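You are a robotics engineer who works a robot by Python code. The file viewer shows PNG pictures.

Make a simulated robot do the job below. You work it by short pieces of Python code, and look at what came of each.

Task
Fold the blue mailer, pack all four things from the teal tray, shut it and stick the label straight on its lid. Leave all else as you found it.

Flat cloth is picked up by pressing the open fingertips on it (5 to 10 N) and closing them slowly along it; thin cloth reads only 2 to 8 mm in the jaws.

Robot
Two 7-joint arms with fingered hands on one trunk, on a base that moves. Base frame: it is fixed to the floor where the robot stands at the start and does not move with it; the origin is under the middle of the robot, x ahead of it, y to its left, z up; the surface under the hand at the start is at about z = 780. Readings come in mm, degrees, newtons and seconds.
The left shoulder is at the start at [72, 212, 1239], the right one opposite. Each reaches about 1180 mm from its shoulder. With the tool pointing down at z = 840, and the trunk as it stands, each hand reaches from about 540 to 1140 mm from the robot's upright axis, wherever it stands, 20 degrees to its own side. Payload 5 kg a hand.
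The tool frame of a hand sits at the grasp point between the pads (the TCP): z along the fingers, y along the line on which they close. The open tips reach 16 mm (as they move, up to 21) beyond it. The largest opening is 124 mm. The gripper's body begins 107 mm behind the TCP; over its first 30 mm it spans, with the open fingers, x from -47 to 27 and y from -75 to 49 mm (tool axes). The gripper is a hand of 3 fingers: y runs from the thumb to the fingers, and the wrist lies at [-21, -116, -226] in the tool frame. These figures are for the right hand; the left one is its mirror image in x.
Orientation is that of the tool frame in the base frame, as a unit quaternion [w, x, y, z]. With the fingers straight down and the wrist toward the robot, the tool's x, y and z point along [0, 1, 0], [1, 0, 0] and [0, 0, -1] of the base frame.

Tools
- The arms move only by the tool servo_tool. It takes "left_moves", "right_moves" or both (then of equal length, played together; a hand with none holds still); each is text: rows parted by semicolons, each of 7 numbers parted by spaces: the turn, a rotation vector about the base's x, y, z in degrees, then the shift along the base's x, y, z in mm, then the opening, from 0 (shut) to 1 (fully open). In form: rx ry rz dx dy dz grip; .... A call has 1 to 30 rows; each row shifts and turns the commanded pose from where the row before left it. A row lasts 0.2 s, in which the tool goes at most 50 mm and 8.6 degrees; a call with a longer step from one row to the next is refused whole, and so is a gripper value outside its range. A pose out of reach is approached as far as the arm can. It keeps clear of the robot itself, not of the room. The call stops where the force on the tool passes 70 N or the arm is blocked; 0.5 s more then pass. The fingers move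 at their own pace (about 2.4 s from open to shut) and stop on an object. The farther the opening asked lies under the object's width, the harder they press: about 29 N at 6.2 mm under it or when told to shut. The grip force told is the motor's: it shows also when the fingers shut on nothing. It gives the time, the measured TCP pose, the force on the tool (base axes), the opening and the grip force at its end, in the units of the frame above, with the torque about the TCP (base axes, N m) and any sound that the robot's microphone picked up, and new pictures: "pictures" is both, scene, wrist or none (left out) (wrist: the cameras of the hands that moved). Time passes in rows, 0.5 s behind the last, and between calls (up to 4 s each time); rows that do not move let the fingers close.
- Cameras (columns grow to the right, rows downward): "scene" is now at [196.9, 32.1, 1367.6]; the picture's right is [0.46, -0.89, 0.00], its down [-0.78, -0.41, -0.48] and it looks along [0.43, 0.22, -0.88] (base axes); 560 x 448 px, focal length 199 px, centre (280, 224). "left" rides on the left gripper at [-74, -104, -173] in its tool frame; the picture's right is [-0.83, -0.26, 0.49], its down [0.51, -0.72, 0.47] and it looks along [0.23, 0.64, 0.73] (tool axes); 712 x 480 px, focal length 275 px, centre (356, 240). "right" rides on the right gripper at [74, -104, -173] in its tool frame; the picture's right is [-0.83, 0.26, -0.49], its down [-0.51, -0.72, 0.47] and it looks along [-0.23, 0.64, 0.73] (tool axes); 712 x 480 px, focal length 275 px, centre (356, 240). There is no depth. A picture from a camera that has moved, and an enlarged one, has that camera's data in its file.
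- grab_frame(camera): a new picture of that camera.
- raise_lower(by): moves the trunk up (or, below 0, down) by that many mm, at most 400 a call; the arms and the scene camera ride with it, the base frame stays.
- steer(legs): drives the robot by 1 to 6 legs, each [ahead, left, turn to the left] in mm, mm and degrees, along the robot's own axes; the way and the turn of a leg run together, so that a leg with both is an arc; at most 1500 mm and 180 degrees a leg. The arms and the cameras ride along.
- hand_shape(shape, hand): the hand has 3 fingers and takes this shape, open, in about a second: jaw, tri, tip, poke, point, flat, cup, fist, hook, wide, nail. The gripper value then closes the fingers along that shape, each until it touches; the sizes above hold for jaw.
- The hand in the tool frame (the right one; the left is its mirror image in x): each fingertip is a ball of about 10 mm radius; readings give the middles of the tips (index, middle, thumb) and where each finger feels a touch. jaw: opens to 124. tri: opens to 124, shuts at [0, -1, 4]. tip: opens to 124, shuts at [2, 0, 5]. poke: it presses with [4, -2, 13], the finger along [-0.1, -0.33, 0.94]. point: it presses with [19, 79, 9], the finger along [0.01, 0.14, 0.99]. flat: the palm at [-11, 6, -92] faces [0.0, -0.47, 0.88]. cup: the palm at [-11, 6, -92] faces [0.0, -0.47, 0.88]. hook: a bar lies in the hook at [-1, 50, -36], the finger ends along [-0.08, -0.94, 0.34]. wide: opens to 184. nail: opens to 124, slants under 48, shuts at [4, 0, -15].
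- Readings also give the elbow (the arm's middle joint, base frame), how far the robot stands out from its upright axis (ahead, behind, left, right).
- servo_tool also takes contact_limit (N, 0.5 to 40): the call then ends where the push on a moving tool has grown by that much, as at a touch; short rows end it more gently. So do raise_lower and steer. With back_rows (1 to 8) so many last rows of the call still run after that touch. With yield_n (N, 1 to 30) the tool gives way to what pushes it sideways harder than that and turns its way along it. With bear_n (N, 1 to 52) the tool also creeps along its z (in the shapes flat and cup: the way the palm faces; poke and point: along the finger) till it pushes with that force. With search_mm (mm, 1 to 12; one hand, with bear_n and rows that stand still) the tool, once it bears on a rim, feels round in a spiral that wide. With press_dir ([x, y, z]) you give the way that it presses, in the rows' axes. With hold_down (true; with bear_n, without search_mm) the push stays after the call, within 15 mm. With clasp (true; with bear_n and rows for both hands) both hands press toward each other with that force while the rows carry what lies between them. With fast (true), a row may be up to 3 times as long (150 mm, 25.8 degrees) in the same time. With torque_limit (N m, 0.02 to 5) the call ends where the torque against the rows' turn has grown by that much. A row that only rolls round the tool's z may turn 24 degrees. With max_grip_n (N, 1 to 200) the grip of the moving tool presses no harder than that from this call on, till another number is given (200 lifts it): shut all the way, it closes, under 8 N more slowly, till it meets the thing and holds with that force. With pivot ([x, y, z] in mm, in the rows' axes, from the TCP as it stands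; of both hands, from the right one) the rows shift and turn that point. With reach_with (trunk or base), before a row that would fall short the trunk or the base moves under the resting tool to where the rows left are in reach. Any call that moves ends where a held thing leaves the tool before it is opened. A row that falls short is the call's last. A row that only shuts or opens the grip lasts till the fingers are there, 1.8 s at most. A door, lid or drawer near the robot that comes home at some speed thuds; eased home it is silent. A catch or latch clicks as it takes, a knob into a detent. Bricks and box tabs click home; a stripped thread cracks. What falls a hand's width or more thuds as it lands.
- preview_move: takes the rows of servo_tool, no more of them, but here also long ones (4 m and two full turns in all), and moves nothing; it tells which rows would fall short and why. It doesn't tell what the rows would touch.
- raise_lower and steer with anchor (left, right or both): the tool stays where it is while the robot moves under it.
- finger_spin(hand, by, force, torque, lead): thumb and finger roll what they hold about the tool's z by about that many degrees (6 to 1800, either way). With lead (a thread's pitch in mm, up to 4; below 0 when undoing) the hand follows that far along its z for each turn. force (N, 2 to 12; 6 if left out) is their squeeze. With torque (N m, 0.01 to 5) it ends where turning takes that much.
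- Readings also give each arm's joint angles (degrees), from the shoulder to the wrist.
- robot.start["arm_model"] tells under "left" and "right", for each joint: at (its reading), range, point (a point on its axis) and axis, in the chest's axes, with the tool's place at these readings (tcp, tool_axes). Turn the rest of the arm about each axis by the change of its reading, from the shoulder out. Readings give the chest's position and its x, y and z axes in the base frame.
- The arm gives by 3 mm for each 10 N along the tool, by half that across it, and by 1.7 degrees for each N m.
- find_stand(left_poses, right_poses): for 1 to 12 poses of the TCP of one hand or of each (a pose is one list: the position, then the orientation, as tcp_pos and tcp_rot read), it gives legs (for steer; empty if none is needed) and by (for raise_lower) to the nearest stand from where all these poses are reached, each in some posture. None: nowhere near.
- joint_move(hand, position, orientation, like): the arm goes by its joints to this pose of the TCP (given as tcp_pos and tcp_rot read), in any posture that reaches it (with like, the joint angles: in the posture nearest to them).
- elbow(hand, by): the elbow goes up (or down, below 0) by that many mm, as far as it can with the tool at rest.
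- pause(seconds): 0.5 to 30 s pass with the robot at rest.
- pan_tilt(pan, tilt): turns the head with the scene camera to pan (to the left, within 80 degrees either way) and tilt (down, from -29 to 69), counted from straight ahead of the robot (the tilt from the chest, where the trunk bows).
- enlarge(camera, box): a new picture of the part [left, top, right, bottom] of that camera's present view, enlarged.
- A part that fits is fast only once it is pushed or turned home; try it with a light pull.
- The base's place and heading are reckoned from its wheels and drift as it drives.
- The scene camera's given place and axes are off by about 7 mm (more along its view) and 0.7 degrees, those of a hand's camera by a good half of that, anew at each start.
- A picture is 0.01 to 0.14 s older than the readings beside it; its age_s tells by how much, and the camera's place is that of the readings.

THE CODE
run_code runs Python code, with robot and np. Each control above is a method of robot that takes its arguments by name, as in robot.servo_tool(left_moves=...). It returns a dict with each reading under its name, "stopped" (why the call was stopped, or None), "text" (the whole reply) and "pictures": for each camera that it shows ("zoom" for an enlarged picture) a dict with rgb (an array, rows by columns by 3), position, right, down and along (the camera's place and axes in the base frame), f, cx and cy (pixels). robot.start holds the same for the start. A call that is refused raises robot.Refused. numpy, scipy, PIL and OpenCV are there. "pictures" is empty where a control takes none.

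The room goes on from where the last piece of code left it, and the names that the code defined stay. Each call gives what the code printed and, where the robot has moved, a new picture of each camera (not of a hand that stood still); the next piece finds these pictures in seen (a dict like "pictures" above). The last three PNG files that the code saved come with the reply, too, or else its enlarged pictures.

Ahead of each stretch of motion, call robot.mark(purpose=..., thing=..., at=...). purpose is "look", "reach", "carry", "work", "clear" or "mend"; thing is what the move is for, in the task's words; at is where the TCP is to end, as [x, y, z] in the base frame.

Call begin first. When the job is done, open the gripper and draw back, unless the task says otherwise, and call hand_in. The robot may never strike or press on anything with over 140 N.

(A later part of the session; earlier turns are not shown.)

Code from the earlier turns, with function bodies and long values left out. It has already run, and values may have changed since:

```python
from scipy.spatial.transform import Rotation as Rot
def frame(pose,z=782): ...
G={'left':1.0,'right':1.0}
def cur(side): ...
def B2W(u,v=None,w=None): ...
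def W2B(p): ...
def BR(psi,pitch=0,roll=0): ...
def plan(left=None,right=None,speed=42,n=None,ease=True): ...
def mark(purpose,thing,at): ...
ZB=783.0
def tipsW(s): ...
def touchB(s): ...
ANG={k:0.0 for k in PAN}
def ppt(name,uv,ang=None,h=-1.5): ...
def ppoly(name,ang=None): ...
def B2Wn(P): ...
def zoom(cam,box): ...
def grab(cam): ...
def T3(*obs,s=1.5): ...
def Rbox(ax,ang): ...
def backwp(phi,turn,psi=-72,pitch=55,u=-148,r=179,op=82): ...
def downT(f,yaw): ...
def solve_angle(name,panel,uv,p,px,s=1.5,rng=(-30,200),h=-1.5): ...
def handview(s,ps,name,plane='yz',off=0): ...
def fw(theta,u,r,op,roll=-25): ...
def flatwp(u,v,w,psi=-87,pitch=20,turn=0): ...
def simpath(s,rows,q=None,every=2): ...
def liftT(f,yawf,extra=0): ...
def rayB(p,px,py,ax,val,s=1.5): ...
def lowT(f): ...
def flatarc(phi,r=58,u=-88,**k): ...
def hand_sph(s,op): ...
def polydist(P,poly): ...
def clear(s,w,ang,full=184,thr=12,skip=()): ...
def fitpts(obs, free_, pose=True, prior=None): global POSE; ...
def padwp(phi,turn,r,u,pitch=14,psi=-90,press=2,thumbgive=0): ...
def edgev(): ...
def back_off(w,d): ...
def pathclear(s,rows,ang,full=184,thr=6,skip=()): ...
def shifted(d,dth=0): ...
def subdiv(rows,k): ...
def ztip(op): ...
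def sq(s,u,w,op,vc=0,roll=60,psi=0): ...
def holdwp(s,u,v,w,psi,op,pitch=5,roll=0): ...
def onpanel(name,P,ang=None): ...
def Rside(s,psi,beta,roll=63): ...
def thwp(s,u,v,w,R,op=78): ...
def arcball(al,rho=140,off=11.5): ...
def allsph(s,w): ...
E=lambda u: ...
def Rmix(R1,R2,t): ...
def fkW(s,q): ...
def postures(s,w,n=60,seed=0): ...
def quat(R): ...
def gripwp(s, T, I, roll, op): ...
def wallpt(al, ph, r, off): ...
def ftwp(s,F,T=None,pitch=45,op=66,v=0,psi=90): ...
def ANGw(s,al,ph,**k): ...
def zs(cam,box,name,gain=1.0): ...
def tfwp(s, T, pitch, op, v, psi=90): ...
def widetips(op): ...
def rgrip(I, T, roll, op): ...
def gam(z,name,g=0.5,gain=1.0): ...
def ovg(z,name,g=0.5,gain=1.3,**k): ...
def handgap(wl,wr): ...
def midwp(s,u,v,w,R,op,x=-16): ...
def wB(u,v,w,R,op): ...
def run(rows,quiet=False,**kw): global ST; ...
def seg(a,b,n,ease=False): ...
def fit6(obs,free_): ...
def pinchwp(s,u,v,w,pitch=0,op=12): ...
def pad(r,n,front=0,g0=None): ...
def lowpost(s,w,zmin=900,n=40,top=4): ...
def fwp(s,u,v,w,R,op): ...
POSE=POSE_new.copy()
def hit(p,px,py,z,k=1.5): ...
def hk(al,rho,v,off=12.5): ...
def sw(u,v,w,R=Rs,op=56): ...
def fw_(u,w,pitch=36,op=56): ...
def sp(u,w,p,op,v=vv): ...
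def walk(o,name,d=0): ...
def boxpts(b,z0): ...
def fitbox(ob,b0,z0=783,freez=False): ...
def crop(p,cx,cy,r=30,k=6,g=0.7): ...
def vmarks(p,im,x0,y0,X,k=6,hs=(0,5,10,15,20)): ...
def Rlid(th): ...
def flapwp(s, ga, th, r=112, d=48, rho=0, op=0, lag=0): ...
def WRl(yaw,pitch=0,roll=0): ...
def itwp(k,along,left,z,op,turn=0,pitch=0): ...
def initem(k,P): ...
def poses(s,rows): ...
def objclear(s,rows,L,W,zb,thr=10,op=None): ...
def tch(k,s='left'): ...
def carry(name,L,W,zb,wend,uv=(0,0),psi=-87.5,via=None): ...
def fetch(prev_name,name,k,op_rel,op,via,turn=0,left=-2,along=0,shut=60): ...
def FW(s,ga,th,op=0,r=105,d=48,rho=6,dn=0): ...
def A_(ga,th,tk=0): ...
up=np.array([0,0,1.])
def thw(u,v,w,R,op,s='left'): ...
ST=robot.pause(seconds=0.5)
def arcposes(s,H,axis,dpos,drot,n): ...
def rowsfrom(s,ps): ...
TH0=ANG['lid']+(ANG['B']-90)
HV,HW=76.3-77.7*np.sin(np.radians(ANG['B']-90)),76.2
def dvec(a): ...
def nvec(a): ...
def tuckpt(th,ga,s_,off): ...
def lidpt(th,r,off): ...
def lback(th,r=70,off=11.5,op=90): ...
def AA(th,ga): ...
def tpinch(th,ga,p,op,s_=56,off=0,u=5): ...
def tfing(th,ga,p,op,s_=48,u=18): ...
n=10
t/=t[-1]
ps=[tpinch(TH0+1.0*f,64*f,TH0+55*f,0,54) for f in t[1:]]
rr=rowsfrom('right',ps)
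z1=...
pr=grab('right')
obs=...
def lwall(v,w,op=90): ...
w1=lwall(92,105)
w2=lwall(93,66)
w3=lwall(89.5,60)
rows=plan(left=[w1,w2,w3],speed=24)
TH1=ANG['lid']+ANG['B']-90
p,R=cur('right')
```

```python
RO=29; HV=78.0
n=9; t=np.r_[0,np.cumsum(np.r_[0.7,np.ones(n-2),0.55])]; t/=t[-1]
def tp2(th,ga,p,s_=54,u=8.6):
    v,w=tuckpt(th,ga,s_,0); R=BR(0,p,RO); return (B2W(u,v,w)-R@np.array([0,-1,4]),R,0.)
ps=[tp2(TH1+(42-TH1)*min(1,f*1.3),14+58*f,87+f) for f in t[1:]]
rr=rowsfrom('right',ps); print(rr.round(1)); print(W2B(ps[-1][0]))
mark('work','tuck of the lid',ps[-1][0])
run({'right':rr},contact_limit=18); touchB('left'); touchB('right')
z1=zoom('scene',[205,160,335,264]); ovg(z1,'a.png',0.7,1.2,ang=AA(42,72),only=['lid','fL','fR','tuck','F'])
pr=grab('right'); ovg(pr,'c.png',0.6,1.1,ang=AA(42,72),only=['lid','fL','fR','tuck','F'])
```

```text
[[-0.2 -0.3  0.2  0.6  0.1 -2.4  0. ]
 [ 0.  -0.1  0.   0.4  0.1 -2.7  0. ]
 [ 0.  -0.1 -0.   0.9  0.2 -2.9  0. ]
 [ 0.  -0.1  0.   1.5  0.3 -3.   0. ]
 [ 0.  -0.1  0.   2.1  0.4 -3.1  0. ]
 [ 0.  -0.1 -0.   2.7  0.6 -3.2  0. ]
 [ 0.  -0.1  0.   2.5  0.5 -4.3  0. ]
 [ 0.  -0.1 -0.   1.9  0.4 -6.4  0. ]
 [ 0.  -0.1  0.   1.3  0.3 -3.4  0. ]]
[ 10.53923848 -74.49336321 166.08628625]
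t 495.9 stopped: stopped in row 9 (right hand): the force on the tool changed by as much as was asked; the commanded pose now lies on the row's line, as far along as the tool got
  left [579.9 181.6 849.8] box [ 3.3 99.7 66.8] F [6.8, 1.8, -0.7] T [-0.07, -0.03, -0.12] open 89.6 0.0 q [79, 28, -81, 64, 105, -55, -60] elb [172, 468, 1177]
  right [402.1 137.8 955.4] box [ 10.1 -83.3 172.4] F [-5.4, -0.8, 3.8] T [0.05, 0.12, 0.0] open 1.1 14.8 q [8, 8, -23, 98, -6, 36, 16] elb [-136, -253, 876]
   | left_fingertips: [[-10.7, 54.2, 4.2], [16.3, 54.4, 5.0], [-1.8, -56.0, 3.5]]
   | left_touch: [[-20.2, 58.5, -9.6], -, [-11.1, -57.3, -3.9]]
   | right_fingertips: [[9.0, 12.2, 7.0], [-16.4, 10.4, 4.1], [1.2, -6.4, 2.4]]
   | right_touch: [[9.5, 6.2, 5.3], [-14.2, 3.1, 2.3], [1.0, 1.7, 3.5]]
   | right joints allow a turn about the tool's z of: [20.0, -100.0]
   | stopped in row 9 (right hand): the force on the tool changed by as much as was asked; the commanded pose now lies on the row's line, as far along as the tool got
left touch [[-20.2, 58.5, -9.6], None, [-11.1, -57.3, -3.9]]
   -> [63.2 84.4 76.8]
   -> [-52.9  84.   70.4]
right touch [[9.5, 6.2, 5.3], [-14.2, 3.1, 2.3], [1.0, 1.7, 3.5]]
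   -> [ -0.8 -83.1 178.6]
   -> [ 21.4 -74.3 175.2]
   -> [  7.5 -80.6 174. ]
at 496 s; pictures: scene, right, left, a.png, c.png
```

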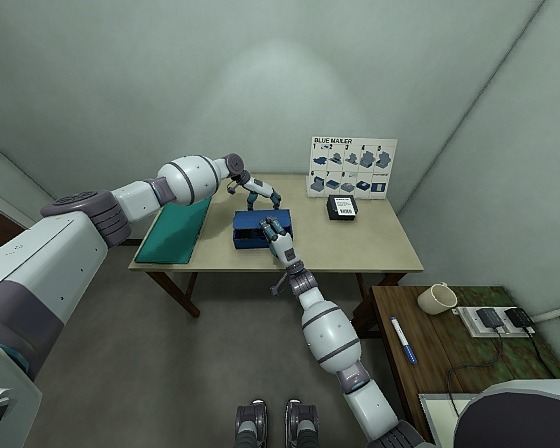

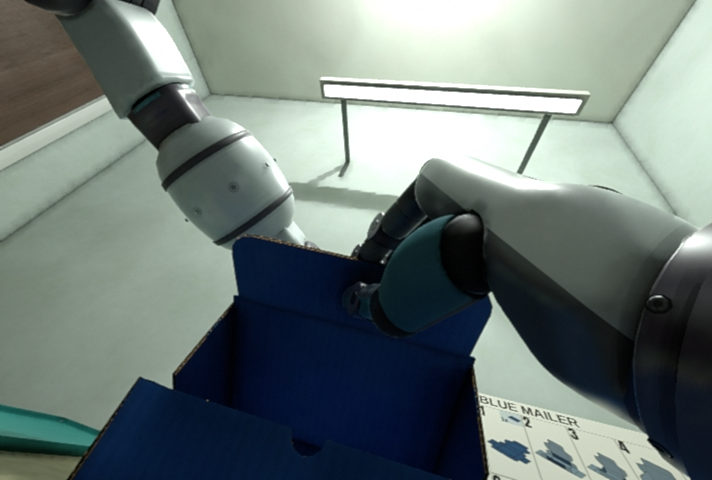

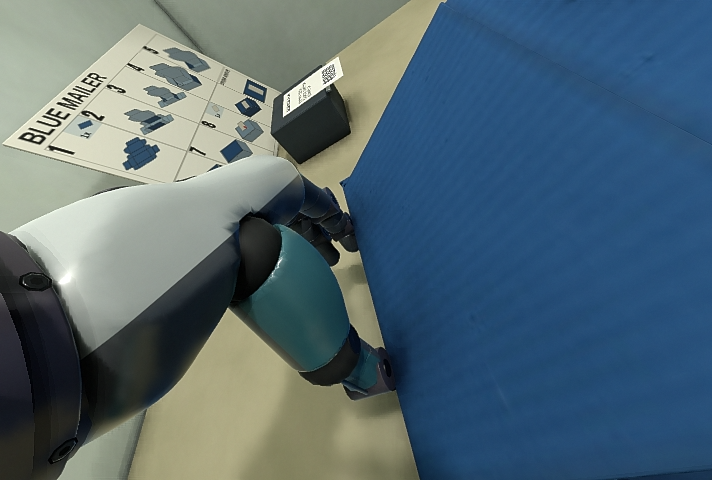

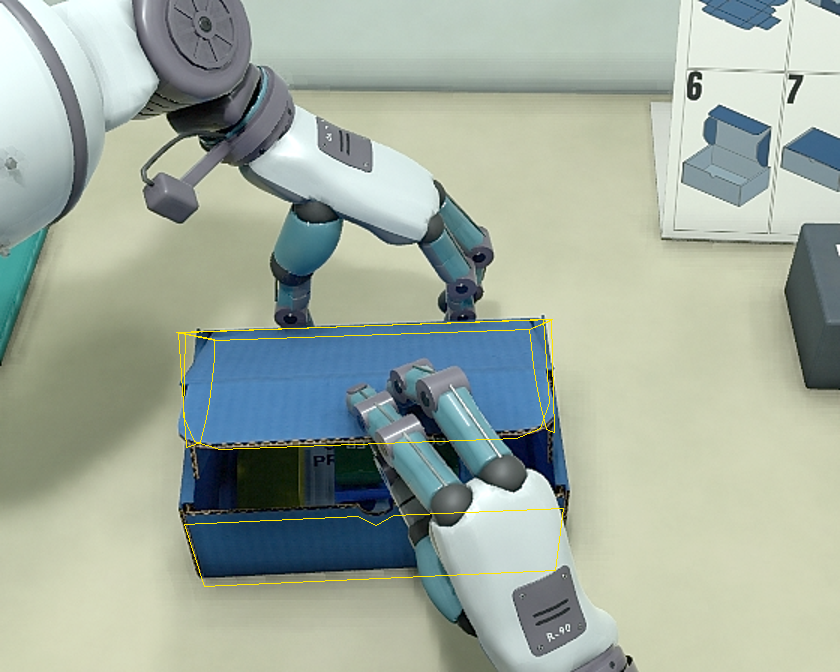

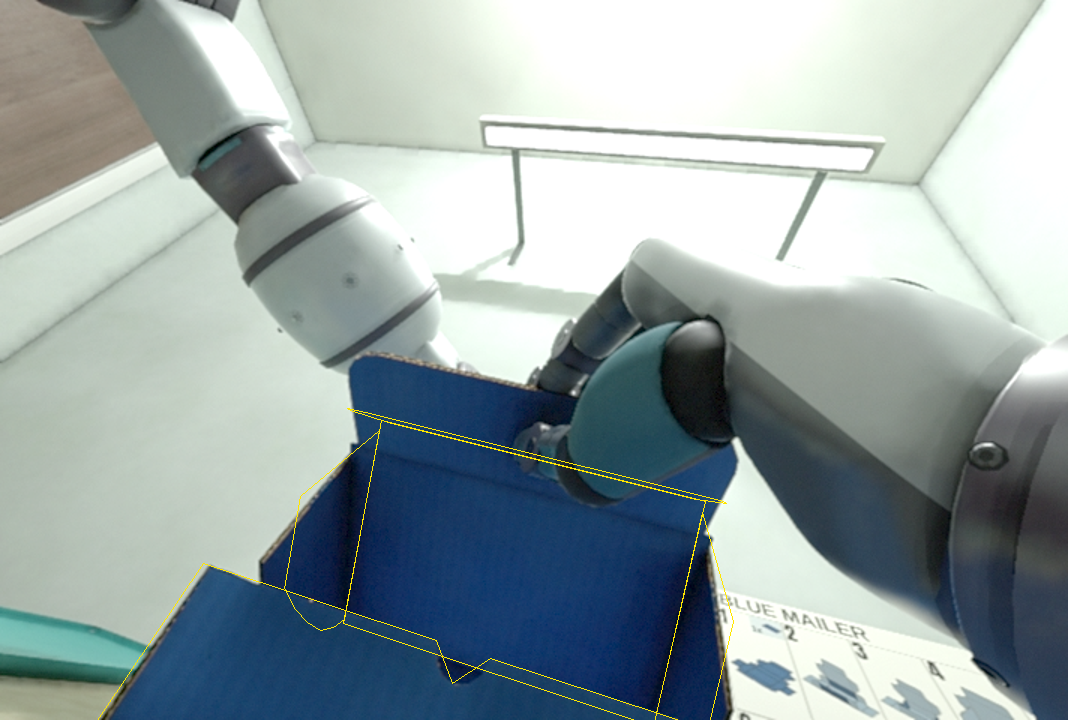

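```python
ANG.update(lid=55,tuck=18)
pl=grab('left')
obs=[(z1,186,511,'F',(-117.3,-153.8)),(z1,203,576,'F',(-117.3,-76.3)),(z1,375,512,'F',(0,-143)),(z1,181,383,'lid',(-109.5,303)),(z1,556,368,'lid',(109.5,303)),(z1,215,331,'lid',(-109.5,154)),(z1,532,320,'lid',(109.5,154)),
     (pr,352,444,'lid',(-109.5,303)),(pr,710,535,'lid',(109.5,303)),(pr,260,561,'fL',(-177.6,272)),(pr,207,567,'F',(-117.3,-153.8)),(pr,368,353,'tuck',(-88,374)),(z1,203,445,'tuck',(-88,374)),(pl,444*1.5,3*1.5,'lid',(109.5,303))]
fitpts(obs,['F','B','lid','tuck','fL'])
ovg(z1,'a.png',0.7,1.2,only=['lid','fL','fR','tuck','F']); ovg(pr,'c.png',0.6,1.1,only=['lid','fL','fR','tuck','F'])
touchB('right'); touchB('left')
zb=zoom('right',[215,225,305,315]); ovg(zb,'b.png',0.45,1.4,draw=False)
```

```text
pose [489.4 167.3  11.6] {'F': 87.0, 'B': 90.4, 'lid': 55.5, 'tuck': 15.3, 'fL': 87.5} res [1.3 0.1 1.5 0.9 3.3 0.2 3.4 0.3 1.9 0.7 3.8 1.7 0.9 0.6]
right touch [[9.5, 6.2, 5.3], [-14.2, 3.1, 2.3], [1.0, 1.7, 3.5]]
   -> [  0.5 -91.3 178.6]
   -> [ 22.6 -82.4 175.2]
   -> [  8.8 -88.8 174. ]
left touch [[-20.2, 58.5, -9.6], None, [-11.1, -57.3, -3.9]]
   -> [64.1 76.4 76.8]
   -> [-52.   75.7  70.4]
at 496 s; pictures: a.png, c.png, b.png
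```

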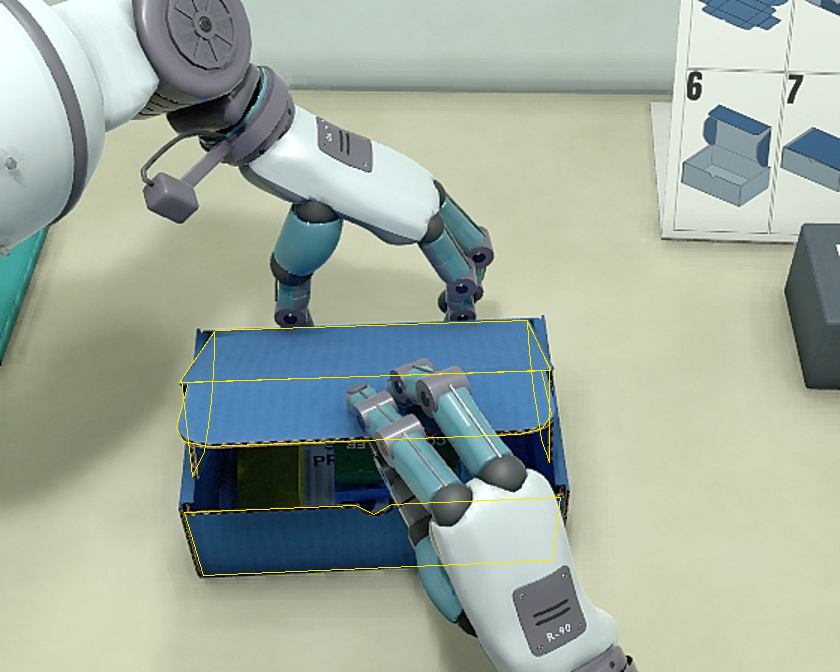

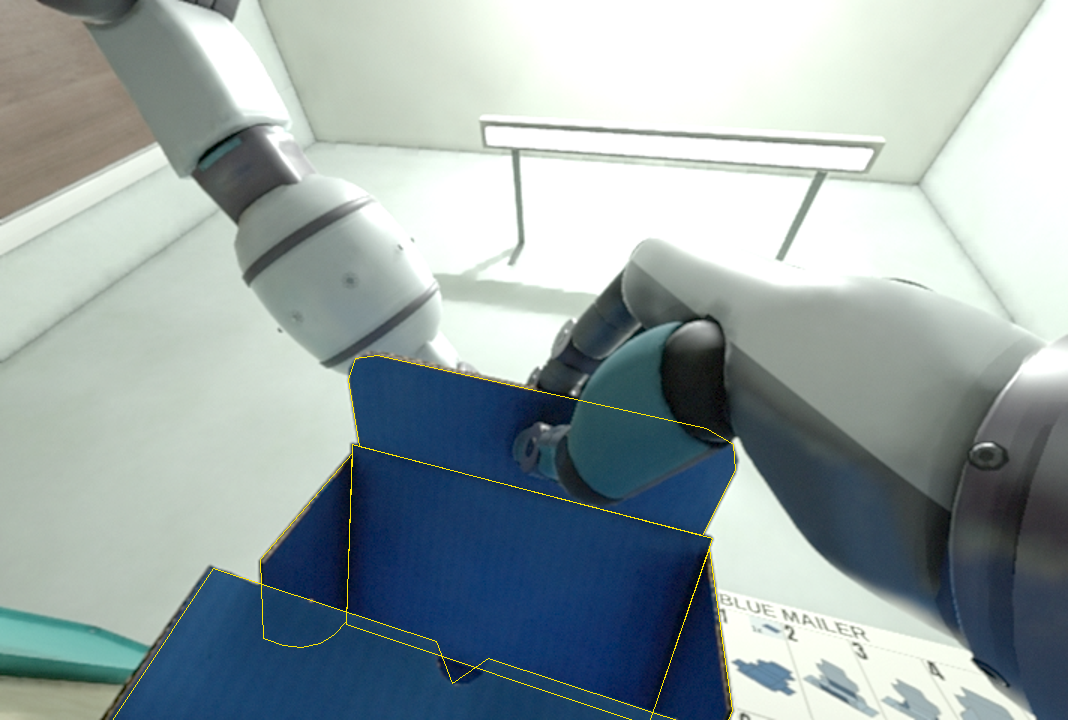

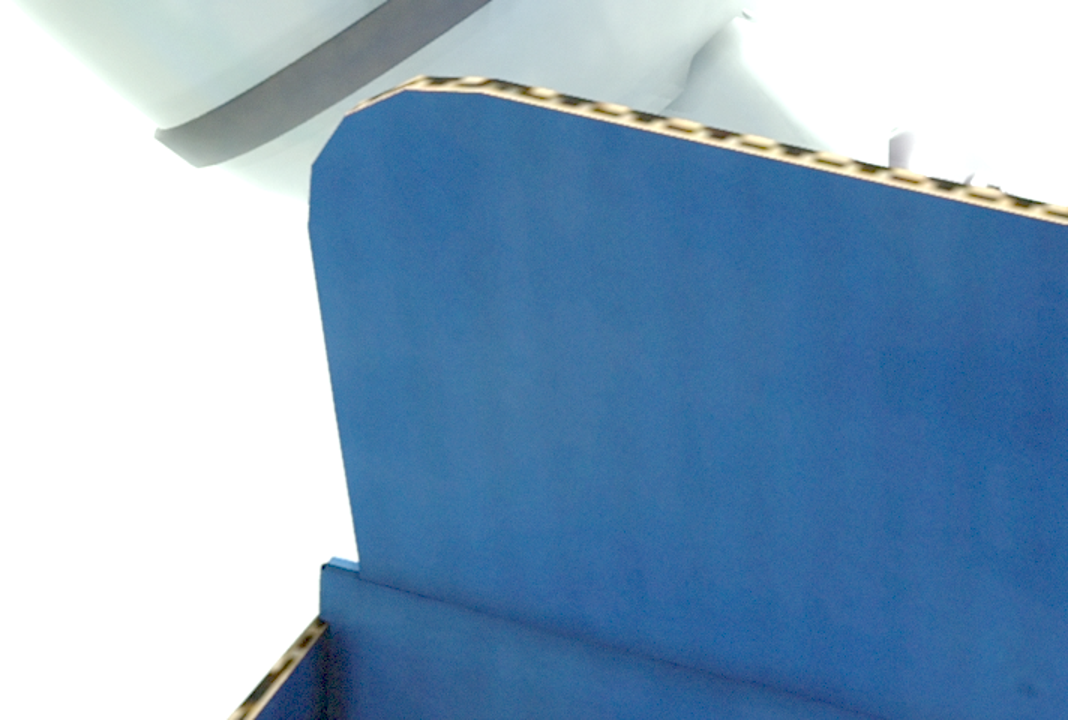

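```python
C,eu,ev=frame(POSE,ZB); HV=76.3-77.7*np.sin(np.radians(ANG['B']-90))
p,R=cur('right'); c=W2B(p+R@np.array([0,0,4])); d=c[1:]-[HV,HW]; rho0=np.linalg.norm(d); ph0=np.degrees(np.arctan2(-d[0],d[1])); print(c.round(1),rho0,ph0)
def polar(rho,ph,p=88,u=None):
    v,w=np.array([HV,HW])+rho*dvec(ph); R=BR(0,p,RO); return (B2W(c[0] if u is None else u,v,w)-R@np.array([0,0,4]),R,0.)
ps=[polar(rho0+a,ph0+b) for a,b in ((-1,-2),(-2,-5.5),(-3.5,-9),(-5,-12),(-7.5,-13.5),(-10.5,-13.5),(-13.5,-13),(-16,-12))]
rr=rowsfrom('right',ps); print(rr.round(1))
mark('work','tuck of the lid',ps[-1][0])
run({'right':rr},contact_limit=22,max_grip_n=200); touchB('left'); touchB('right')
z1=zoom('scene',[205,160,335,264]); ovg(z1,'a.png',0.7,1.2,ang=AA(38,50),only=['lid','fL','fR','tuck','F'])
pr=grab('right'); ovg(pr,'c.png',0.6,1.1,ang=AA(38,50),only=['lid','fL','fR','tuck','F'])
```

```text
[  9.4 -87.9 172.3] 189.78236815418592 59.56945180089806
[[-0.3  0.6 -0.2  4.2  0.9  5.2  0. ]
 [ 0.   0.   0.   7.1  1.5  9.   0. ]
 [ 0.   0.   0.   8.   1.6  8.1  0. ]
 [ 0.   0.   0.   7.3  1.5  6.4  0. ]
 [ 0.   0.   0.   5.   1.   1.8  0. ]
 [ 0.   0.   0.   2.1  0.4 -2.1  0. ]
 [ 0.   0.   0.   1.1  0.2 -3.2  0. ]
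 [ 0.   0.   0.  -0.2 -0.1 -3.9  0. ]]
t 498.8 stopped: None
  left [580.5 181.8 848.4] box [ 4.1 92.2 65.4] F [9.1, 2.9, 1.2] T [-0.16, 0.06, -0.03] open 92.5 15.5 q [79, 28, -81, 64, 105, -55, -60] elb [173, 467, 1177]
  right [433.3 144.3 979.4] box [ 11.3 -59.5 196.4] F [-11.3, -1.8, 11.2] T [0.11, -0.17, 0.04] open 0.5 29.2 q [12, 7, -23, 98, -6, 33, 17] elb [-106, -249, 874]
   | left_fingertips: [[-7.8, 55.0, 4.5], [16.3, 54.4, 5.0], [1.0, -56.6, 4.3]]
   | left_touch: [[-16.8, 57.8, -10.1], -, [-8.0, -57.8, -7.1]]
   | right_fingertips: [[9.0, 12.2, 7.0], [-15.2, 10.9, 5.0], [3.0, -5.5, 1.2]]
   | right_touch: [[9.8, 6.5, 6.6], [-14.2, 5.0, 3.5], [1.8, 2.5, 1.9]]
   | right joints allow a turn about the tool's z of: [20.0, -110.0]
left touch [[-16.8, 57.8, -10.1], None, [-8.0, -57.8, -7.1]]
   -> [63.1 80.4 75.9]
   -> [-52.8  79.4  72.2]
right touch [[9.8, 6.5, 6.6], [-14.2, 5.0, 3.5], [1.8, 2.5, 1.9]]
   -> [ -0.5 -58.4 202.9]
   -> [ 22.  -49.4 201.1]
   -> [  8.8 -58.7 198.9]
at 499 s; pictures: scene, right, a.png, c.png
```

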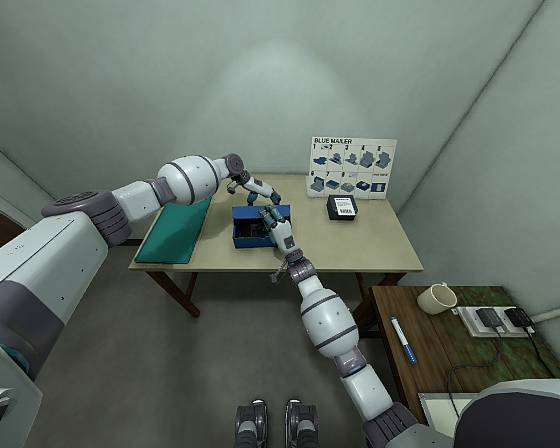

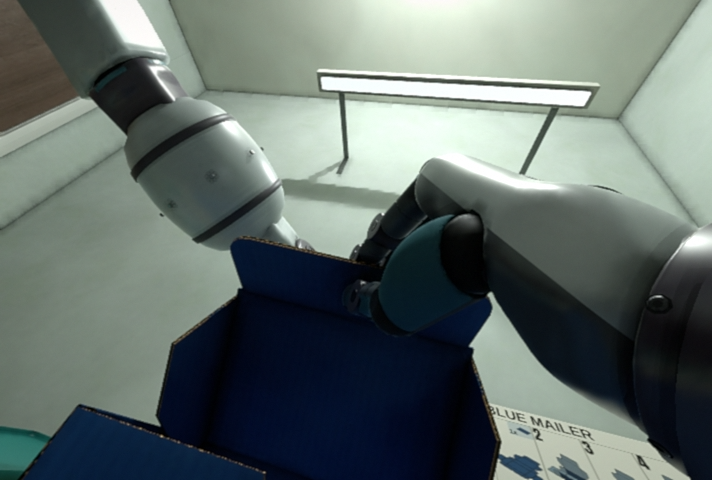

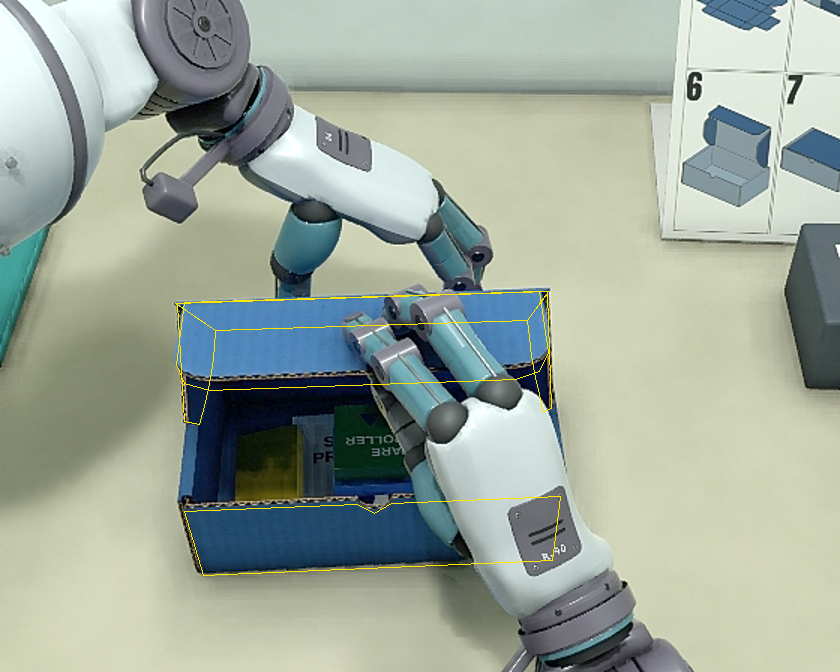

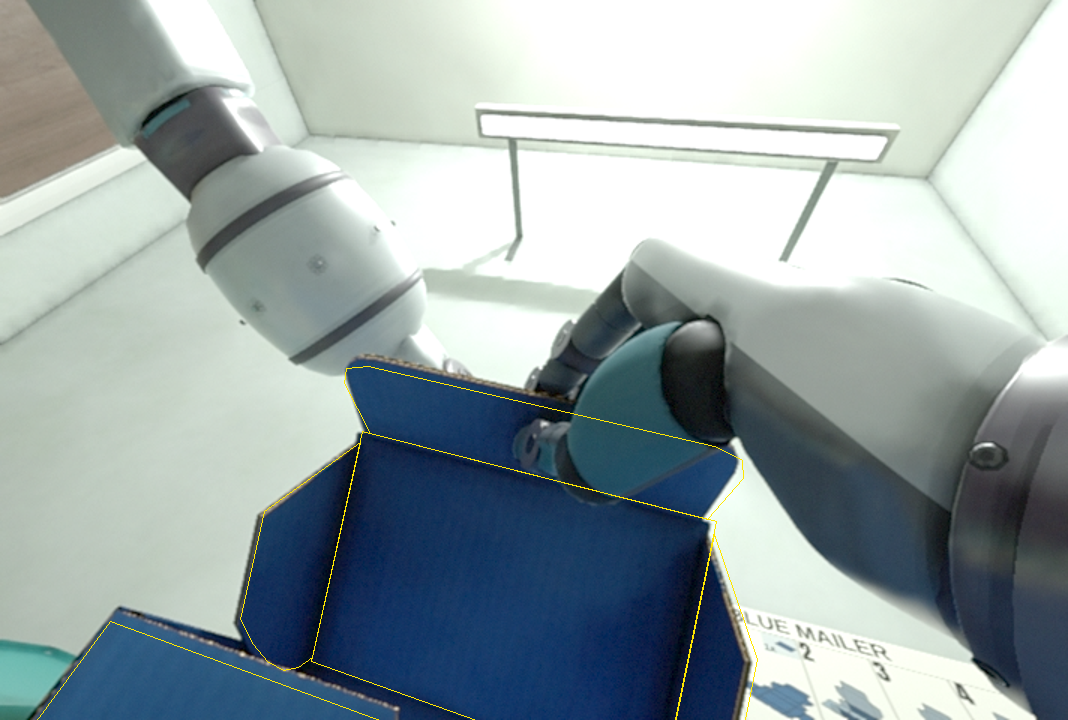

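```python
def rowsbetween(a,ps):
    p,R=a[0],a[1]; r=[]
    for q,Q,g in ps:
        r.append(np.r_[np.degrees(Rot.from_matrix(Q@R.T).as_rotvec()),q-p,g]); p,R=q,Q
    return np.array(r)
last=ps[-1]
ps=[polar(a,b,p) for a,b,p in ((172.3,48.3,88.5),(170,49.2,89),(167.5,50.1,89.5),(165,51,90),(163,51.8,90))]
rr=rowsbetween(last,ps); print(rr.round(1)); last=ps[-1]
mark('work','tuck of the lid',ps[-1][0])
run({'right':rr},max_grip_n=21); touchB('left'); touchB('right')
z1=zoom('scene',[205,160,335,264]); ovg(z1,'a.png',0.7,1.2,ang=AA(38,68),only=['lid','fL','fR','tuck','F'])
pr=grab('right'); ovg(pr,'c.png',0.6,1.1,ang=AA(38,68),only=['lid','fL','fR','tuck','F'])
```

```text
[[ 0.1 -0.5 -0.  -0.4 -0.1 -2.7  0. ]
 [ 0.1 -0.5  0.  -0.  -0.  -3.6  0. ]
 [ 0.1 -0.5 -0.   0.2  0.  -3.7  0. ]
 [ 0.1 -0.5 -0.   0.3  0.1 -3.6  0. ]
 [ 0.   0.   0.   0.1  0.  -3.   0. ]]
t 500.4 stopped: None
  left [581.2 181.4 850.5] box [ 4.7 92.8 67.5] F [6.0, 1.5, 1.6] T [-0.09, 0.05, 0.06] open 87.9 1.0 q [79, 28, -81, 64, 105, -55, -60] elb [172, 467, 1179]
  right [435.5 143.9 963.7] box [ 12.1 -57.5 180.7] F [-9.3, -2.6, 10.1] T [0.04, -0.3, -0.05] open 0.2 21.0 q [13, 7, -22, 94, -6, 38, 15] elb [-102, -245, 876]
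   | left_fingertips: [[-7.2, 52.2, 4.3], [16.3, 54.4, 5.0], [2.3, -52.1, 4.2]]
   | left_touch: [[-16.3, 55.8, -8.7], -, [-6.7, -55.3, -7.0]]
   | right_fingertips: [[10.3, 10.5, 6.5], [-15.9, 12.9, 5.1], [1.7, -7.9, 2.3]]
   | right_touch: [[9.3, 4.2, 8.1], [-16.7, 7.3, 8.2], [2.3, -0.2, 1.1]]
   | right joints allow a turn about the tool's z of: [20.0, -110.0]
left touch [[-16.3, 55.8, -8.7], None, [-6.7, -55.3, -7.0]]
   -> [61.6 81.4 76.6]
   -> [-49.9  81.4  74.2]
right touch [[9.3, 4.2, 8.1], [-16.7, 7.3, 8.2], [2.3, -0.2, 1.1]]
   -> [ 1.00e-01 -5.49e+01  1.85e+02]
   -> [ 22.8 -42.3 188.2]
   -> [  9.6 -57.6 180.5]
at 501 s; pictures: scene, right, a.png, c.png
```

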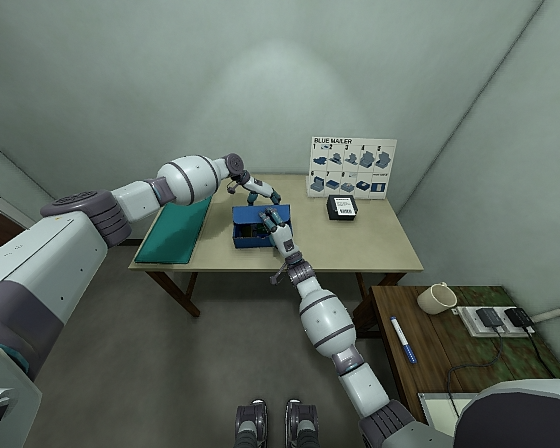

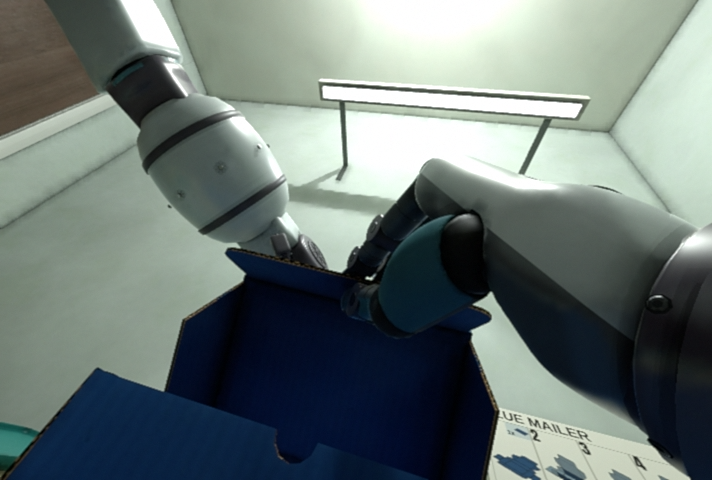

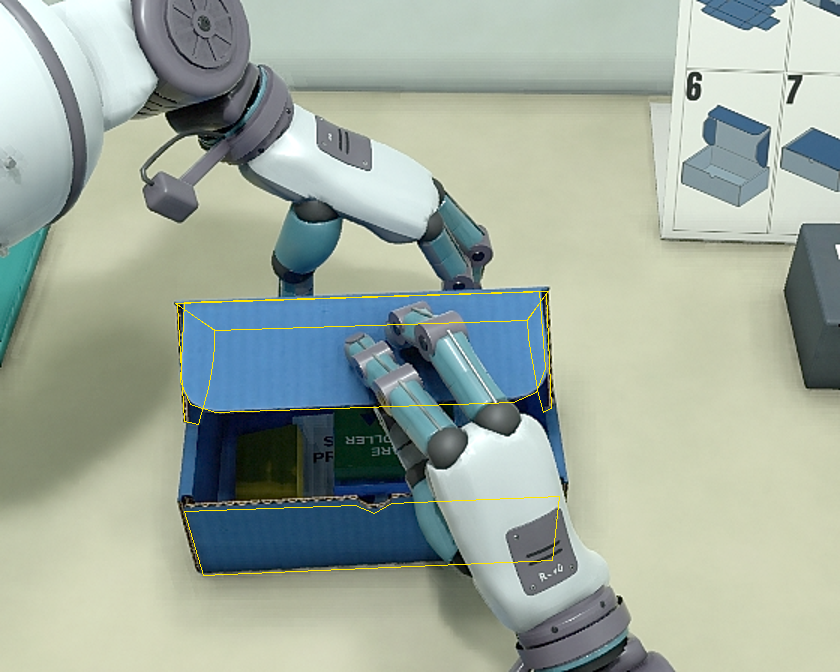

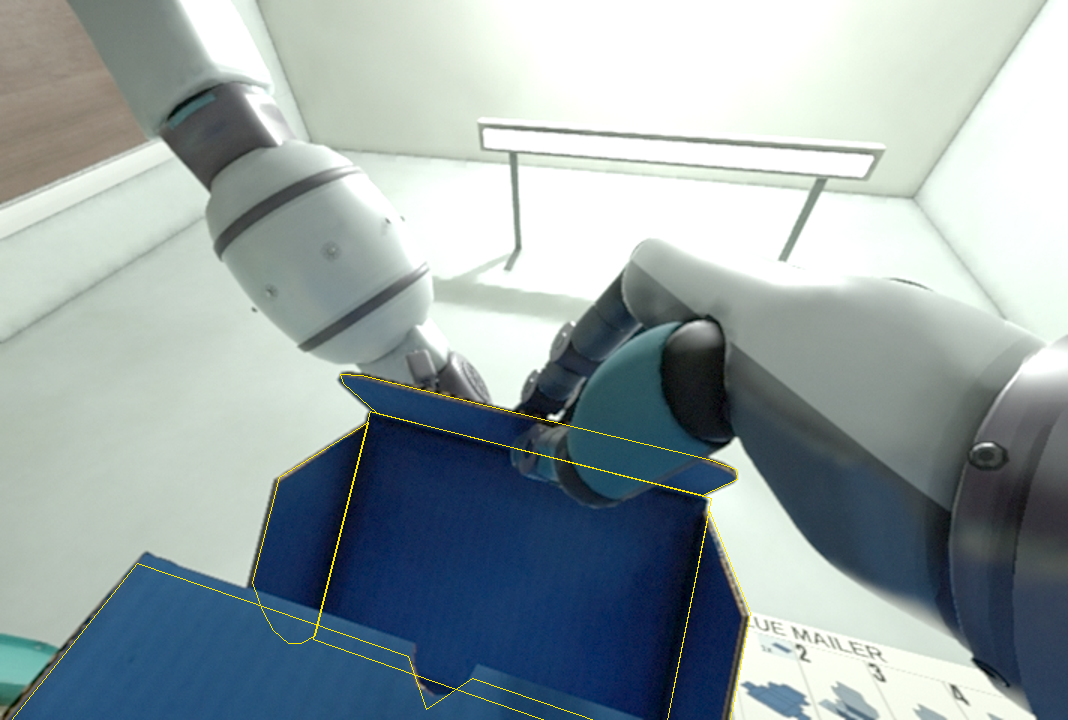

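```python
ANG.update(lid=38,tuck=68)
obs=[(z1,186,503,'F',(-117.3,-153.8)),(z1,202,573,'F',(-117.3,-76.3)),(z1,373,505,'F',(0,-143)),(z1,177,303,'lid',(-109.5,303)),(z1,550,289,'lid',(109.5,303)),
     (pr,371,413,'lid',(-109.5,303)),(pr,708,496,'lid',(109.5,303)),(pr,276,479,'fL',(-177.6,272)),(pr,147,553,'F',(-117.3,-153.8)),(pr,433,694,'F',(0,-143)),(pr,346,373,'tuck',(-88,374)),(z1,212,412,'tuck',(-88,374))]
fitpts(obs,['F','lid','tuck','fL'])
C,eu,ev=frame(POSE,ZB); HV=76.3-77.7*np.sin(np.radians(ANG['B']-90)); TH=ANG['lid']+ANG['B']-90; GA=ANG['tuck']
tp=W2B(tipsW('right')); Cc=lidpt(TH,149,0)
print('tips s,off',[(round((t[1:]-Cc)@dvec(TH+GA),1),round((t[1:]-Cc)@nvec(TH+GA),1),round(t[0],1)) for t in tp])
print('cmd-actual',(W2B(last[0])-W2B(cur('right')[0])).round(1)); touchB('left')
print('front top',W2B(B2Wn(ppt('F',(50,-153.8),ANG))).round(1))
```

```text
pose [490.8 168.1  11.8] {'F': 90.4, 'lid': 37.9, 'tuck': 67.7, 'fL': 86.7} res [0.9 0.8 1.1 1.4 1.7 0.7 2.4 0.6 7.8 6.6 4.3 2.3]
tips s,off [(np.float64(40.8), np.float64(9.7), np.float64(0.3)), (np.float64(29.2), np.float64(9.0), np.float64(23.9)), (np.float64(45.1), np.float64(-8.2), np.float64(9.8))]
cmd-actual [-0.7  1.6 -3.7]
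left touch [[-16.3, 55.8, -8.7], None, [-6.7, -55.3, -7.0]]
   -> [62.4 79.7 76.6]
   -> [-49.1  80.   74.2]
front top [ 50.  -75.8  76. ]
at 501 s; pictures: none, as the robot has not moved
```

```python
def tf2(th,ga,p,op,s_,u=23.5,off=9.0):
    v,w=tuckpt(th,ga,s_,off); R=BR(0,p,RO); return (B2W(u,v,w)-R@np.array([-16,op/2+11,4.5]),R,op/184)
def thumblink(w,ang):
    p,R,g=w; S={n:(p+R@o,r) for n,o,r in hand_sph('right',g*184)}; m=99
    for a,b in (('Ttip','Tip'),('Tip','Tmcp'),('Tmcp','Tbase')):
        for f in np.linspace(0,1,6):
            P=W2B(S[a][0]*(1-f)+S[b][0]*f); r=S[a][1]*(1-f)+S[b][1]*f
            m=min(m,polydist(P,ppoly('F',ang))-r-1.5)
    return round(m,1)
print(TH,GA)
K=[(38.5,72,90,0,29),(38.5,77,89,4,28),(38.5,82,88,12,27),(38.5,87,87,21,26),(38.5,92,86,30,25),(38.5,96,85,38,24.5),(38.5,100,84,44,24),(38.5,104,84,46,23.5)]
for k in K:
    w=tf2(*k); a=AA(k[0],k[1]); print(k,W2B(w[0]).round(1),[c for c in clear('right',w,a,thr=10)][:5],'link-F',thumblink(w,a))
print(W2B(cur('right')[0]).round(1), W2B(tf2(TH,GA,90,0.2,29.2)[0]).round(1))
```

```text
38.284298671826036 67.69964153825215
(38.5, 72, 90, 0, 29) [ 11.7 -59.  180.1] [(-3, 'Mtip', 'tuck'), (-3, 'Ttip', 'tuck'), (2, 'Itip', 'tuck')] link-F 46.5
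(38.5, 77, 89, 4, 28) [ 11.7 -58.1 176.1] [(-3, 'Mtip', 'tuck'), (-1, 'Ttip', 'tuck'), (3, 'Itip', 'tuck')] link-F 43.4
(38.5, 82, 88, 12, 27) [ 11.7 -57.1 170.3] [(-3, 'Mtip', 'tuck'), (4, 'Itip', 'tuck'), (4, 'Ttip', 'tuck')] link-F 37.6
(38.5, 87, 87, 21, 26) [ 11.7 -56.2 164.2] [(-3, 'Mtip', 'tuck'), (5, 'Itip', 'tuck'), (8, 'Ttip', 'tuck')] link-F 30.7
(38.5, 92, 86, 30, 25) [ 11.7 -55.4 158.3] [(-3, 'Mtip', 'tuck'), (6, 'Itip', 'tuck')] link-F 23.4
(38.5, 96, 85, 38, 24.5) [ 11.7 -55.1 153.2] [(-2, 'Mtip', 'tuck'), (7, 'Itip', 'tuck')] link-F 17.7
(38.5, 100, 84, 44, 24) [ 11.7 -54.7 149.2] [(-2, 'Mtip', 'tuck'), (7, 'Itip', 'tuck')] link-F 12.8
(38.5, 104, 84, 46, 23.5) [ 11.7 -53.7 147.1] [(-2, 'Mtip', 'tuck'), (8, 'Itip', 'tuck')] link-F 10.1
[ 12.4 -59.  180.7] [ 11.7 -58.8 182.7]
at 501 s; pictures: none, as the robot has not moved
```

```python
a=tf2(TH,GA,90,0.2,29.2); a=(a[0]-[0,0,1.5],a[1],0)
ps=[tf2(*k) for k in K]; rr=rowsbetween(a,ps); rr[:,6]=46/184; print(rr.round(1)); last=ps[-1]
mark('work','tuck of the lid',ps[-1][0])
run({'right':rr},max_grip_n=200); touchB('left'); touchB('right')
z1=zoom('scene',[205,160,335,264]); ovg(z1,'a.png',0.7,1.2,ang=AA(38.5,104),only=['lid','fL','fR','tuck','F'])
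pr=grab('right'); ovg(pr,'c.png',0.6,1.1,ang=AA(38.5,104),only=['lid','fL','fR','tuck','F'])
```

```text
[[ 0.   0.   0.  -0.2 -0.  -1.1  0.2]
 [-0.2  1.   0.   0.9  0.2 -4.   0.2]
 [-0.2  1.  -0.   0.9  0.2 -5.8  0.2]
 [-0.2  1.  -0.   0.9  0.2 -6.1  0.2]
 [-0.2  1.   0.   0.8  0.2 -5.9  0.2]
 [-0.2  1.  -0.   0.3  0.1 -5.1  0.2]
 [-0.2  1.  -0.   0.3  0.1 -4.   0.2]
 [ 0.   0.   0.   1.1  0.2 -2.1  0.2]]
t 502.6 stopped: None
  left [581.1 181.3 850.5] box [ 5.6 91.1 67.5] F [4.9, 2.0, 1.1] T [-0.07, 0.05, 0.0] open 89.6 0.1 q [79, 28, -81, 64, 105, -55, -60] elb [172, 467, 1179]
  right [440.8 144.5 928.2] box [ 12.9 -53.7 145.2] F [-7.2, -2.0, 9.7] T [0.05, -0.61, -0.13] open 50.3 0.1 q [12, 7, -23, 92, -6, 35, 16] elb [-104, -244, 876]
   | left_fingertips: [[-7.2, 52.2, 4.3], [16.3, 54.4, 5.0], [2.1, -53.1, 3.8]]
   | left_touch: [[-16.5, 55.7, -8.1], -, [-8.5, -56.1, -6.6]]
   | right_fingertips: [[8.4, 31.9, 5.3], [-14.7, 41.3, 5.3], [-0.4, -33.4, 4.0]]
   | right_touch: [-, [-21.3, 40.9, 16.0], -]
   | right joints allow a turn about the tool's z of: [20.0, -110.0]
left touch [[-16.5, 55.7, -8.1], None, [-8.5, -56.1, -6.6]]
   -> [62.4 79.3 76. ]
   -> [-49.7  78.   73.8]
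right touch [None, [-21.3, 40.9, 16.0], None]
   -> [ 24.  -26.3 184. ]
at 503 s; pictures: scene, right, a.png, c.png
```

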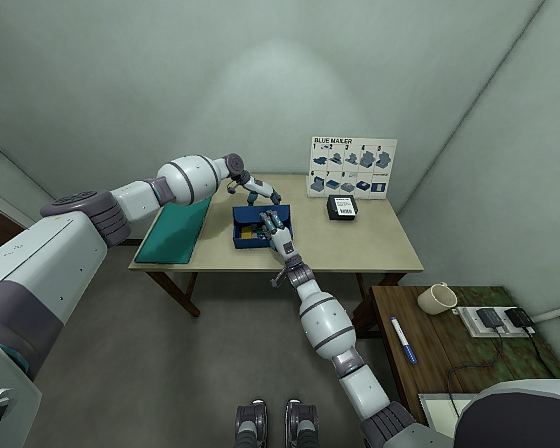

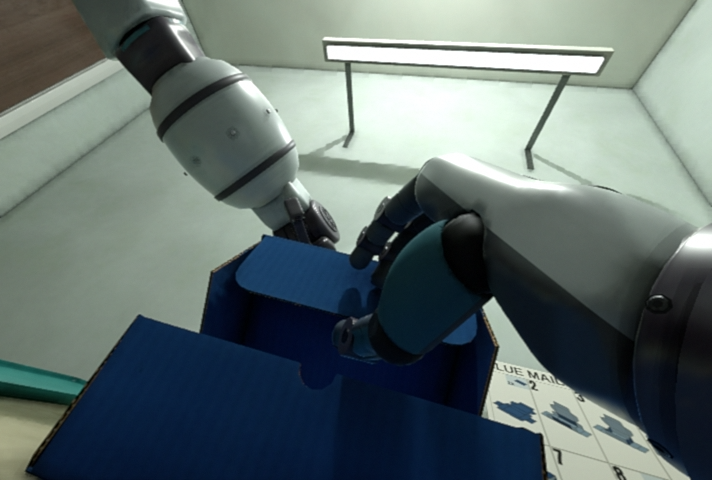

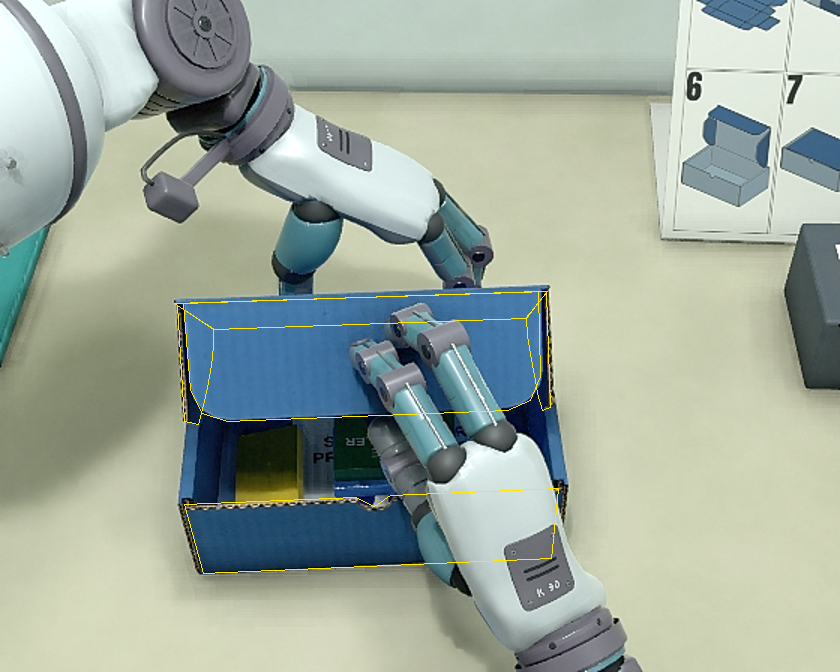

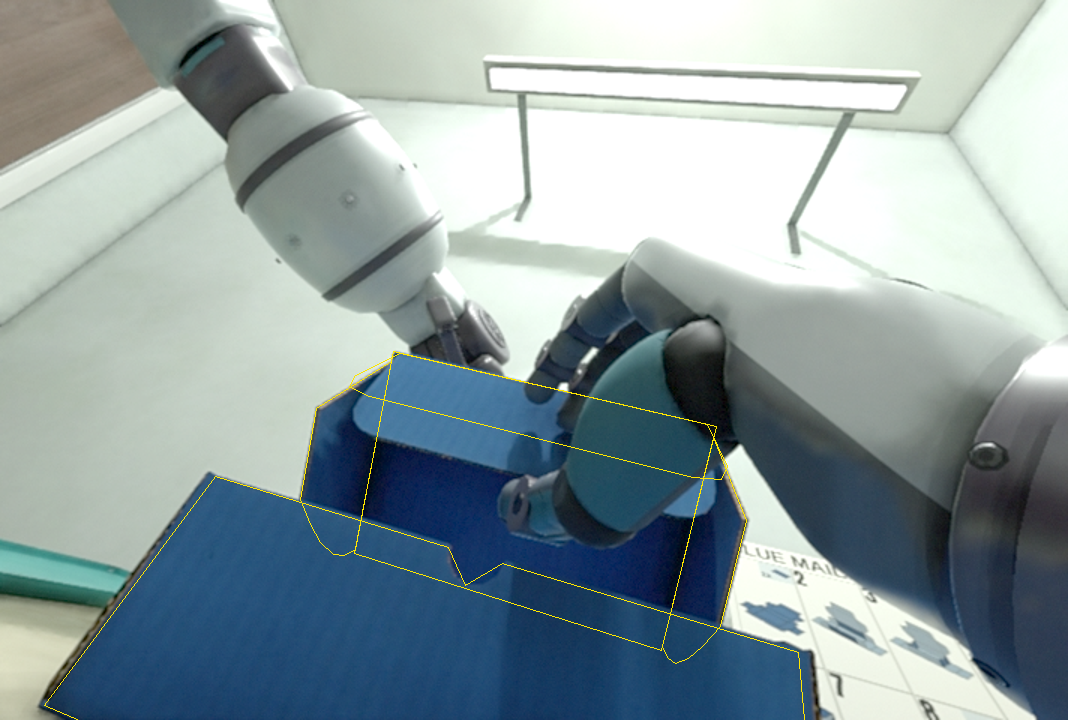

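```python
ANG.update(tuck=110)
obs=[(z1,186,503,'F',(-117.3,-153.8)),(z1,202,573,'F',(-117.3,-76.3)),(z1,373,505,'F',(0,-143)),(z1,177,301,'lid',(-109.5,303)),(z1,550,287,'lid',(109.5,303)),
     (pr,395,353,'lid',(-109.5,303)),(pr,315,408,'fL',(-177.6,272)),(pr,746,520,'fR',(177.6,272)),(pr,212,474,'F',(-117.3,-153.8)),(pr,807,651,'F',(117.3,-153.8)),(pr,45,703,'F',(-117.3,-76.3)),(pr,382,442,'tuck',(-84,374.5)),(pr,680,517,'tuck',(84,374.5))]
fitpts(obs,['F','lid','tuck','fL','fR'])
ovg(pr,'c.png',0.6,1.1,only=['lid','fL','fR','tuck','F'])
C,eu,ev=frame(POSE,ZB); TH=ANG['lid']+ANG['B']-90; GA=ANG['tuck']
touchB('right'); print(lidpt(TH,149,0), tuckpt(TH,GA,71.5,0)); print(W2B(tipsW('right')).round(1))
```

```text
pose [490.6 167.1  11.2] {'F': 89.2, 'lid': 37.5, 'tuck': 128.9, 'fL': 85.5, 'fR': 88.9} res [1.5 1.2 2.5 0.4 2.2 0.7 1.1 1.5 1.5 1.1 1.5 5.  2.3]
right touch [None, [-21.3, 40.9, 16.0], None]
   -> [ 23.3 -25.6 184. ]
[-15.86421528 193.72422339] [-32.19857541 124.11503808]
[[  2.6 -50.1 177. ]
 [ 22.8 -38.1 185.4]
 [ 10.8 -52.3 111.6]]
at 503 s; pictures: c.png
```

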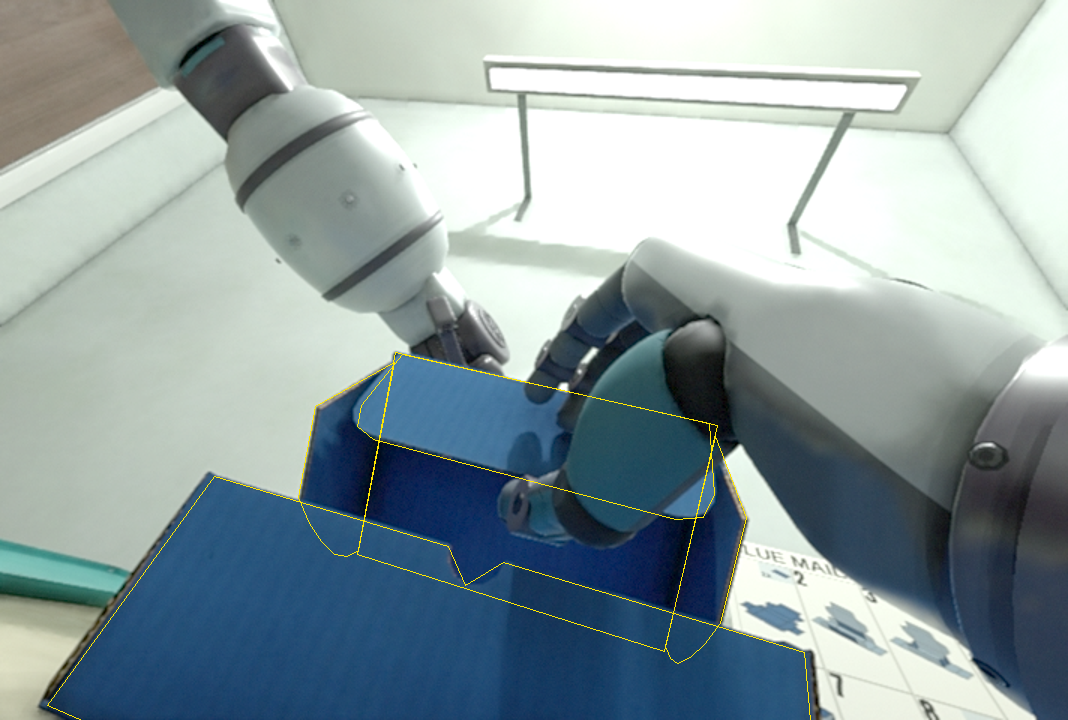

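```python
p,R=cur('right'); R2=BR(0,68,RO)
w=(p-52*ev+22*up,R2,G['right'])
mark('clear','tuck of the lid',w[0])
rows=plan(right=[(p-16*ev+5*up,BR(0,82,RO),G['right']),w],n=5); print(rows['right'].round(1))
print([thumblink(x,ANG) for x in poses('right',rows['right'])])
run(rows); touchB('left'); touchB('right')
z1=zoom('scene',[205,160,335,264]); ovg(z1,'a.png',0.7,1.2,ang=AA(38,70),only=['lid','fL','fR','tuck','F'])
pr=grab('right'); ovg(pr,'c.png',0.6,1.1,ang=AA(38,70),only=['lid','fL','fR','tuck','F'])
```

```text
[[ -0.6   2.6  -0.1 -12.4  -2.5   3.9   0.2]
 [ -0.9   4.2  -0.  -12.3  -2.4   5.4   0.2]
 [ -0.8   4.2   0.  -10.8  -2.1   5.2   0.2]
 [ -0.8   4.2  -0.  -10.8  -2.1   5.2   0.2]
 [ -0.4   1.8  -0.   -4.7  -0.9   2.3   0.2]]
[np.float64(13.9), np.float64(26.1), np.float64(40.0), np.float64(53.2), np.float64(58.6)]
t 504.7 stopped: None
  left [580.1 180.3 848.4] box [ 4.4 90.4 65.4] F [2.3, 0.5, 0.9] T [-0.05, 0.02, 0.01] open 89.9 1.0 q [79, 28, -81, 64, 104, -55, -59] elb [173, 468, 1174]
  right [392.8 136.1 946. ] box [  11.4 -101.9  163. ] F [-0.7, -0.4, -0.2] T [0.0, -0.02, 0.01] open 45.9 0.0 q [5, 10, -23, 111, -3, 7, 20] elb [-161, -277, 876]
   | left_fingertips: [[-7.9, 53.7, 5.1], [16.3, 54.4, 5.0], [0.5, -54.2, 3.6]]
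   | left_touch: [[-19.1, 57.7, -9.4], -, [-9.4, -56.6, -6.7]]
   | right_fingertips: [[7.8, 31.7, 4.5], [-16.7, 35.8, 5.0], [-0.4, -33.4, 4.0]]
   | right_touch: [-, [-21.6, 32.3, 16.2], -]
   | right joints allow a turn about the tool's z of: [10.0, -150.0]
left touch [[-19.1, 57.7, -9.4], None, [-9.4, -56.6, -6.7]]
   -> [63.6 76.7 75.2]
   -> [-51.1  75.9  71.8]
right touch [None, [-21.6, 32.3, 16.2], None]
   -> [ 22.3 -66.4 182.8]
at 505 s; pictures: scene, right, a.png, c.png
```

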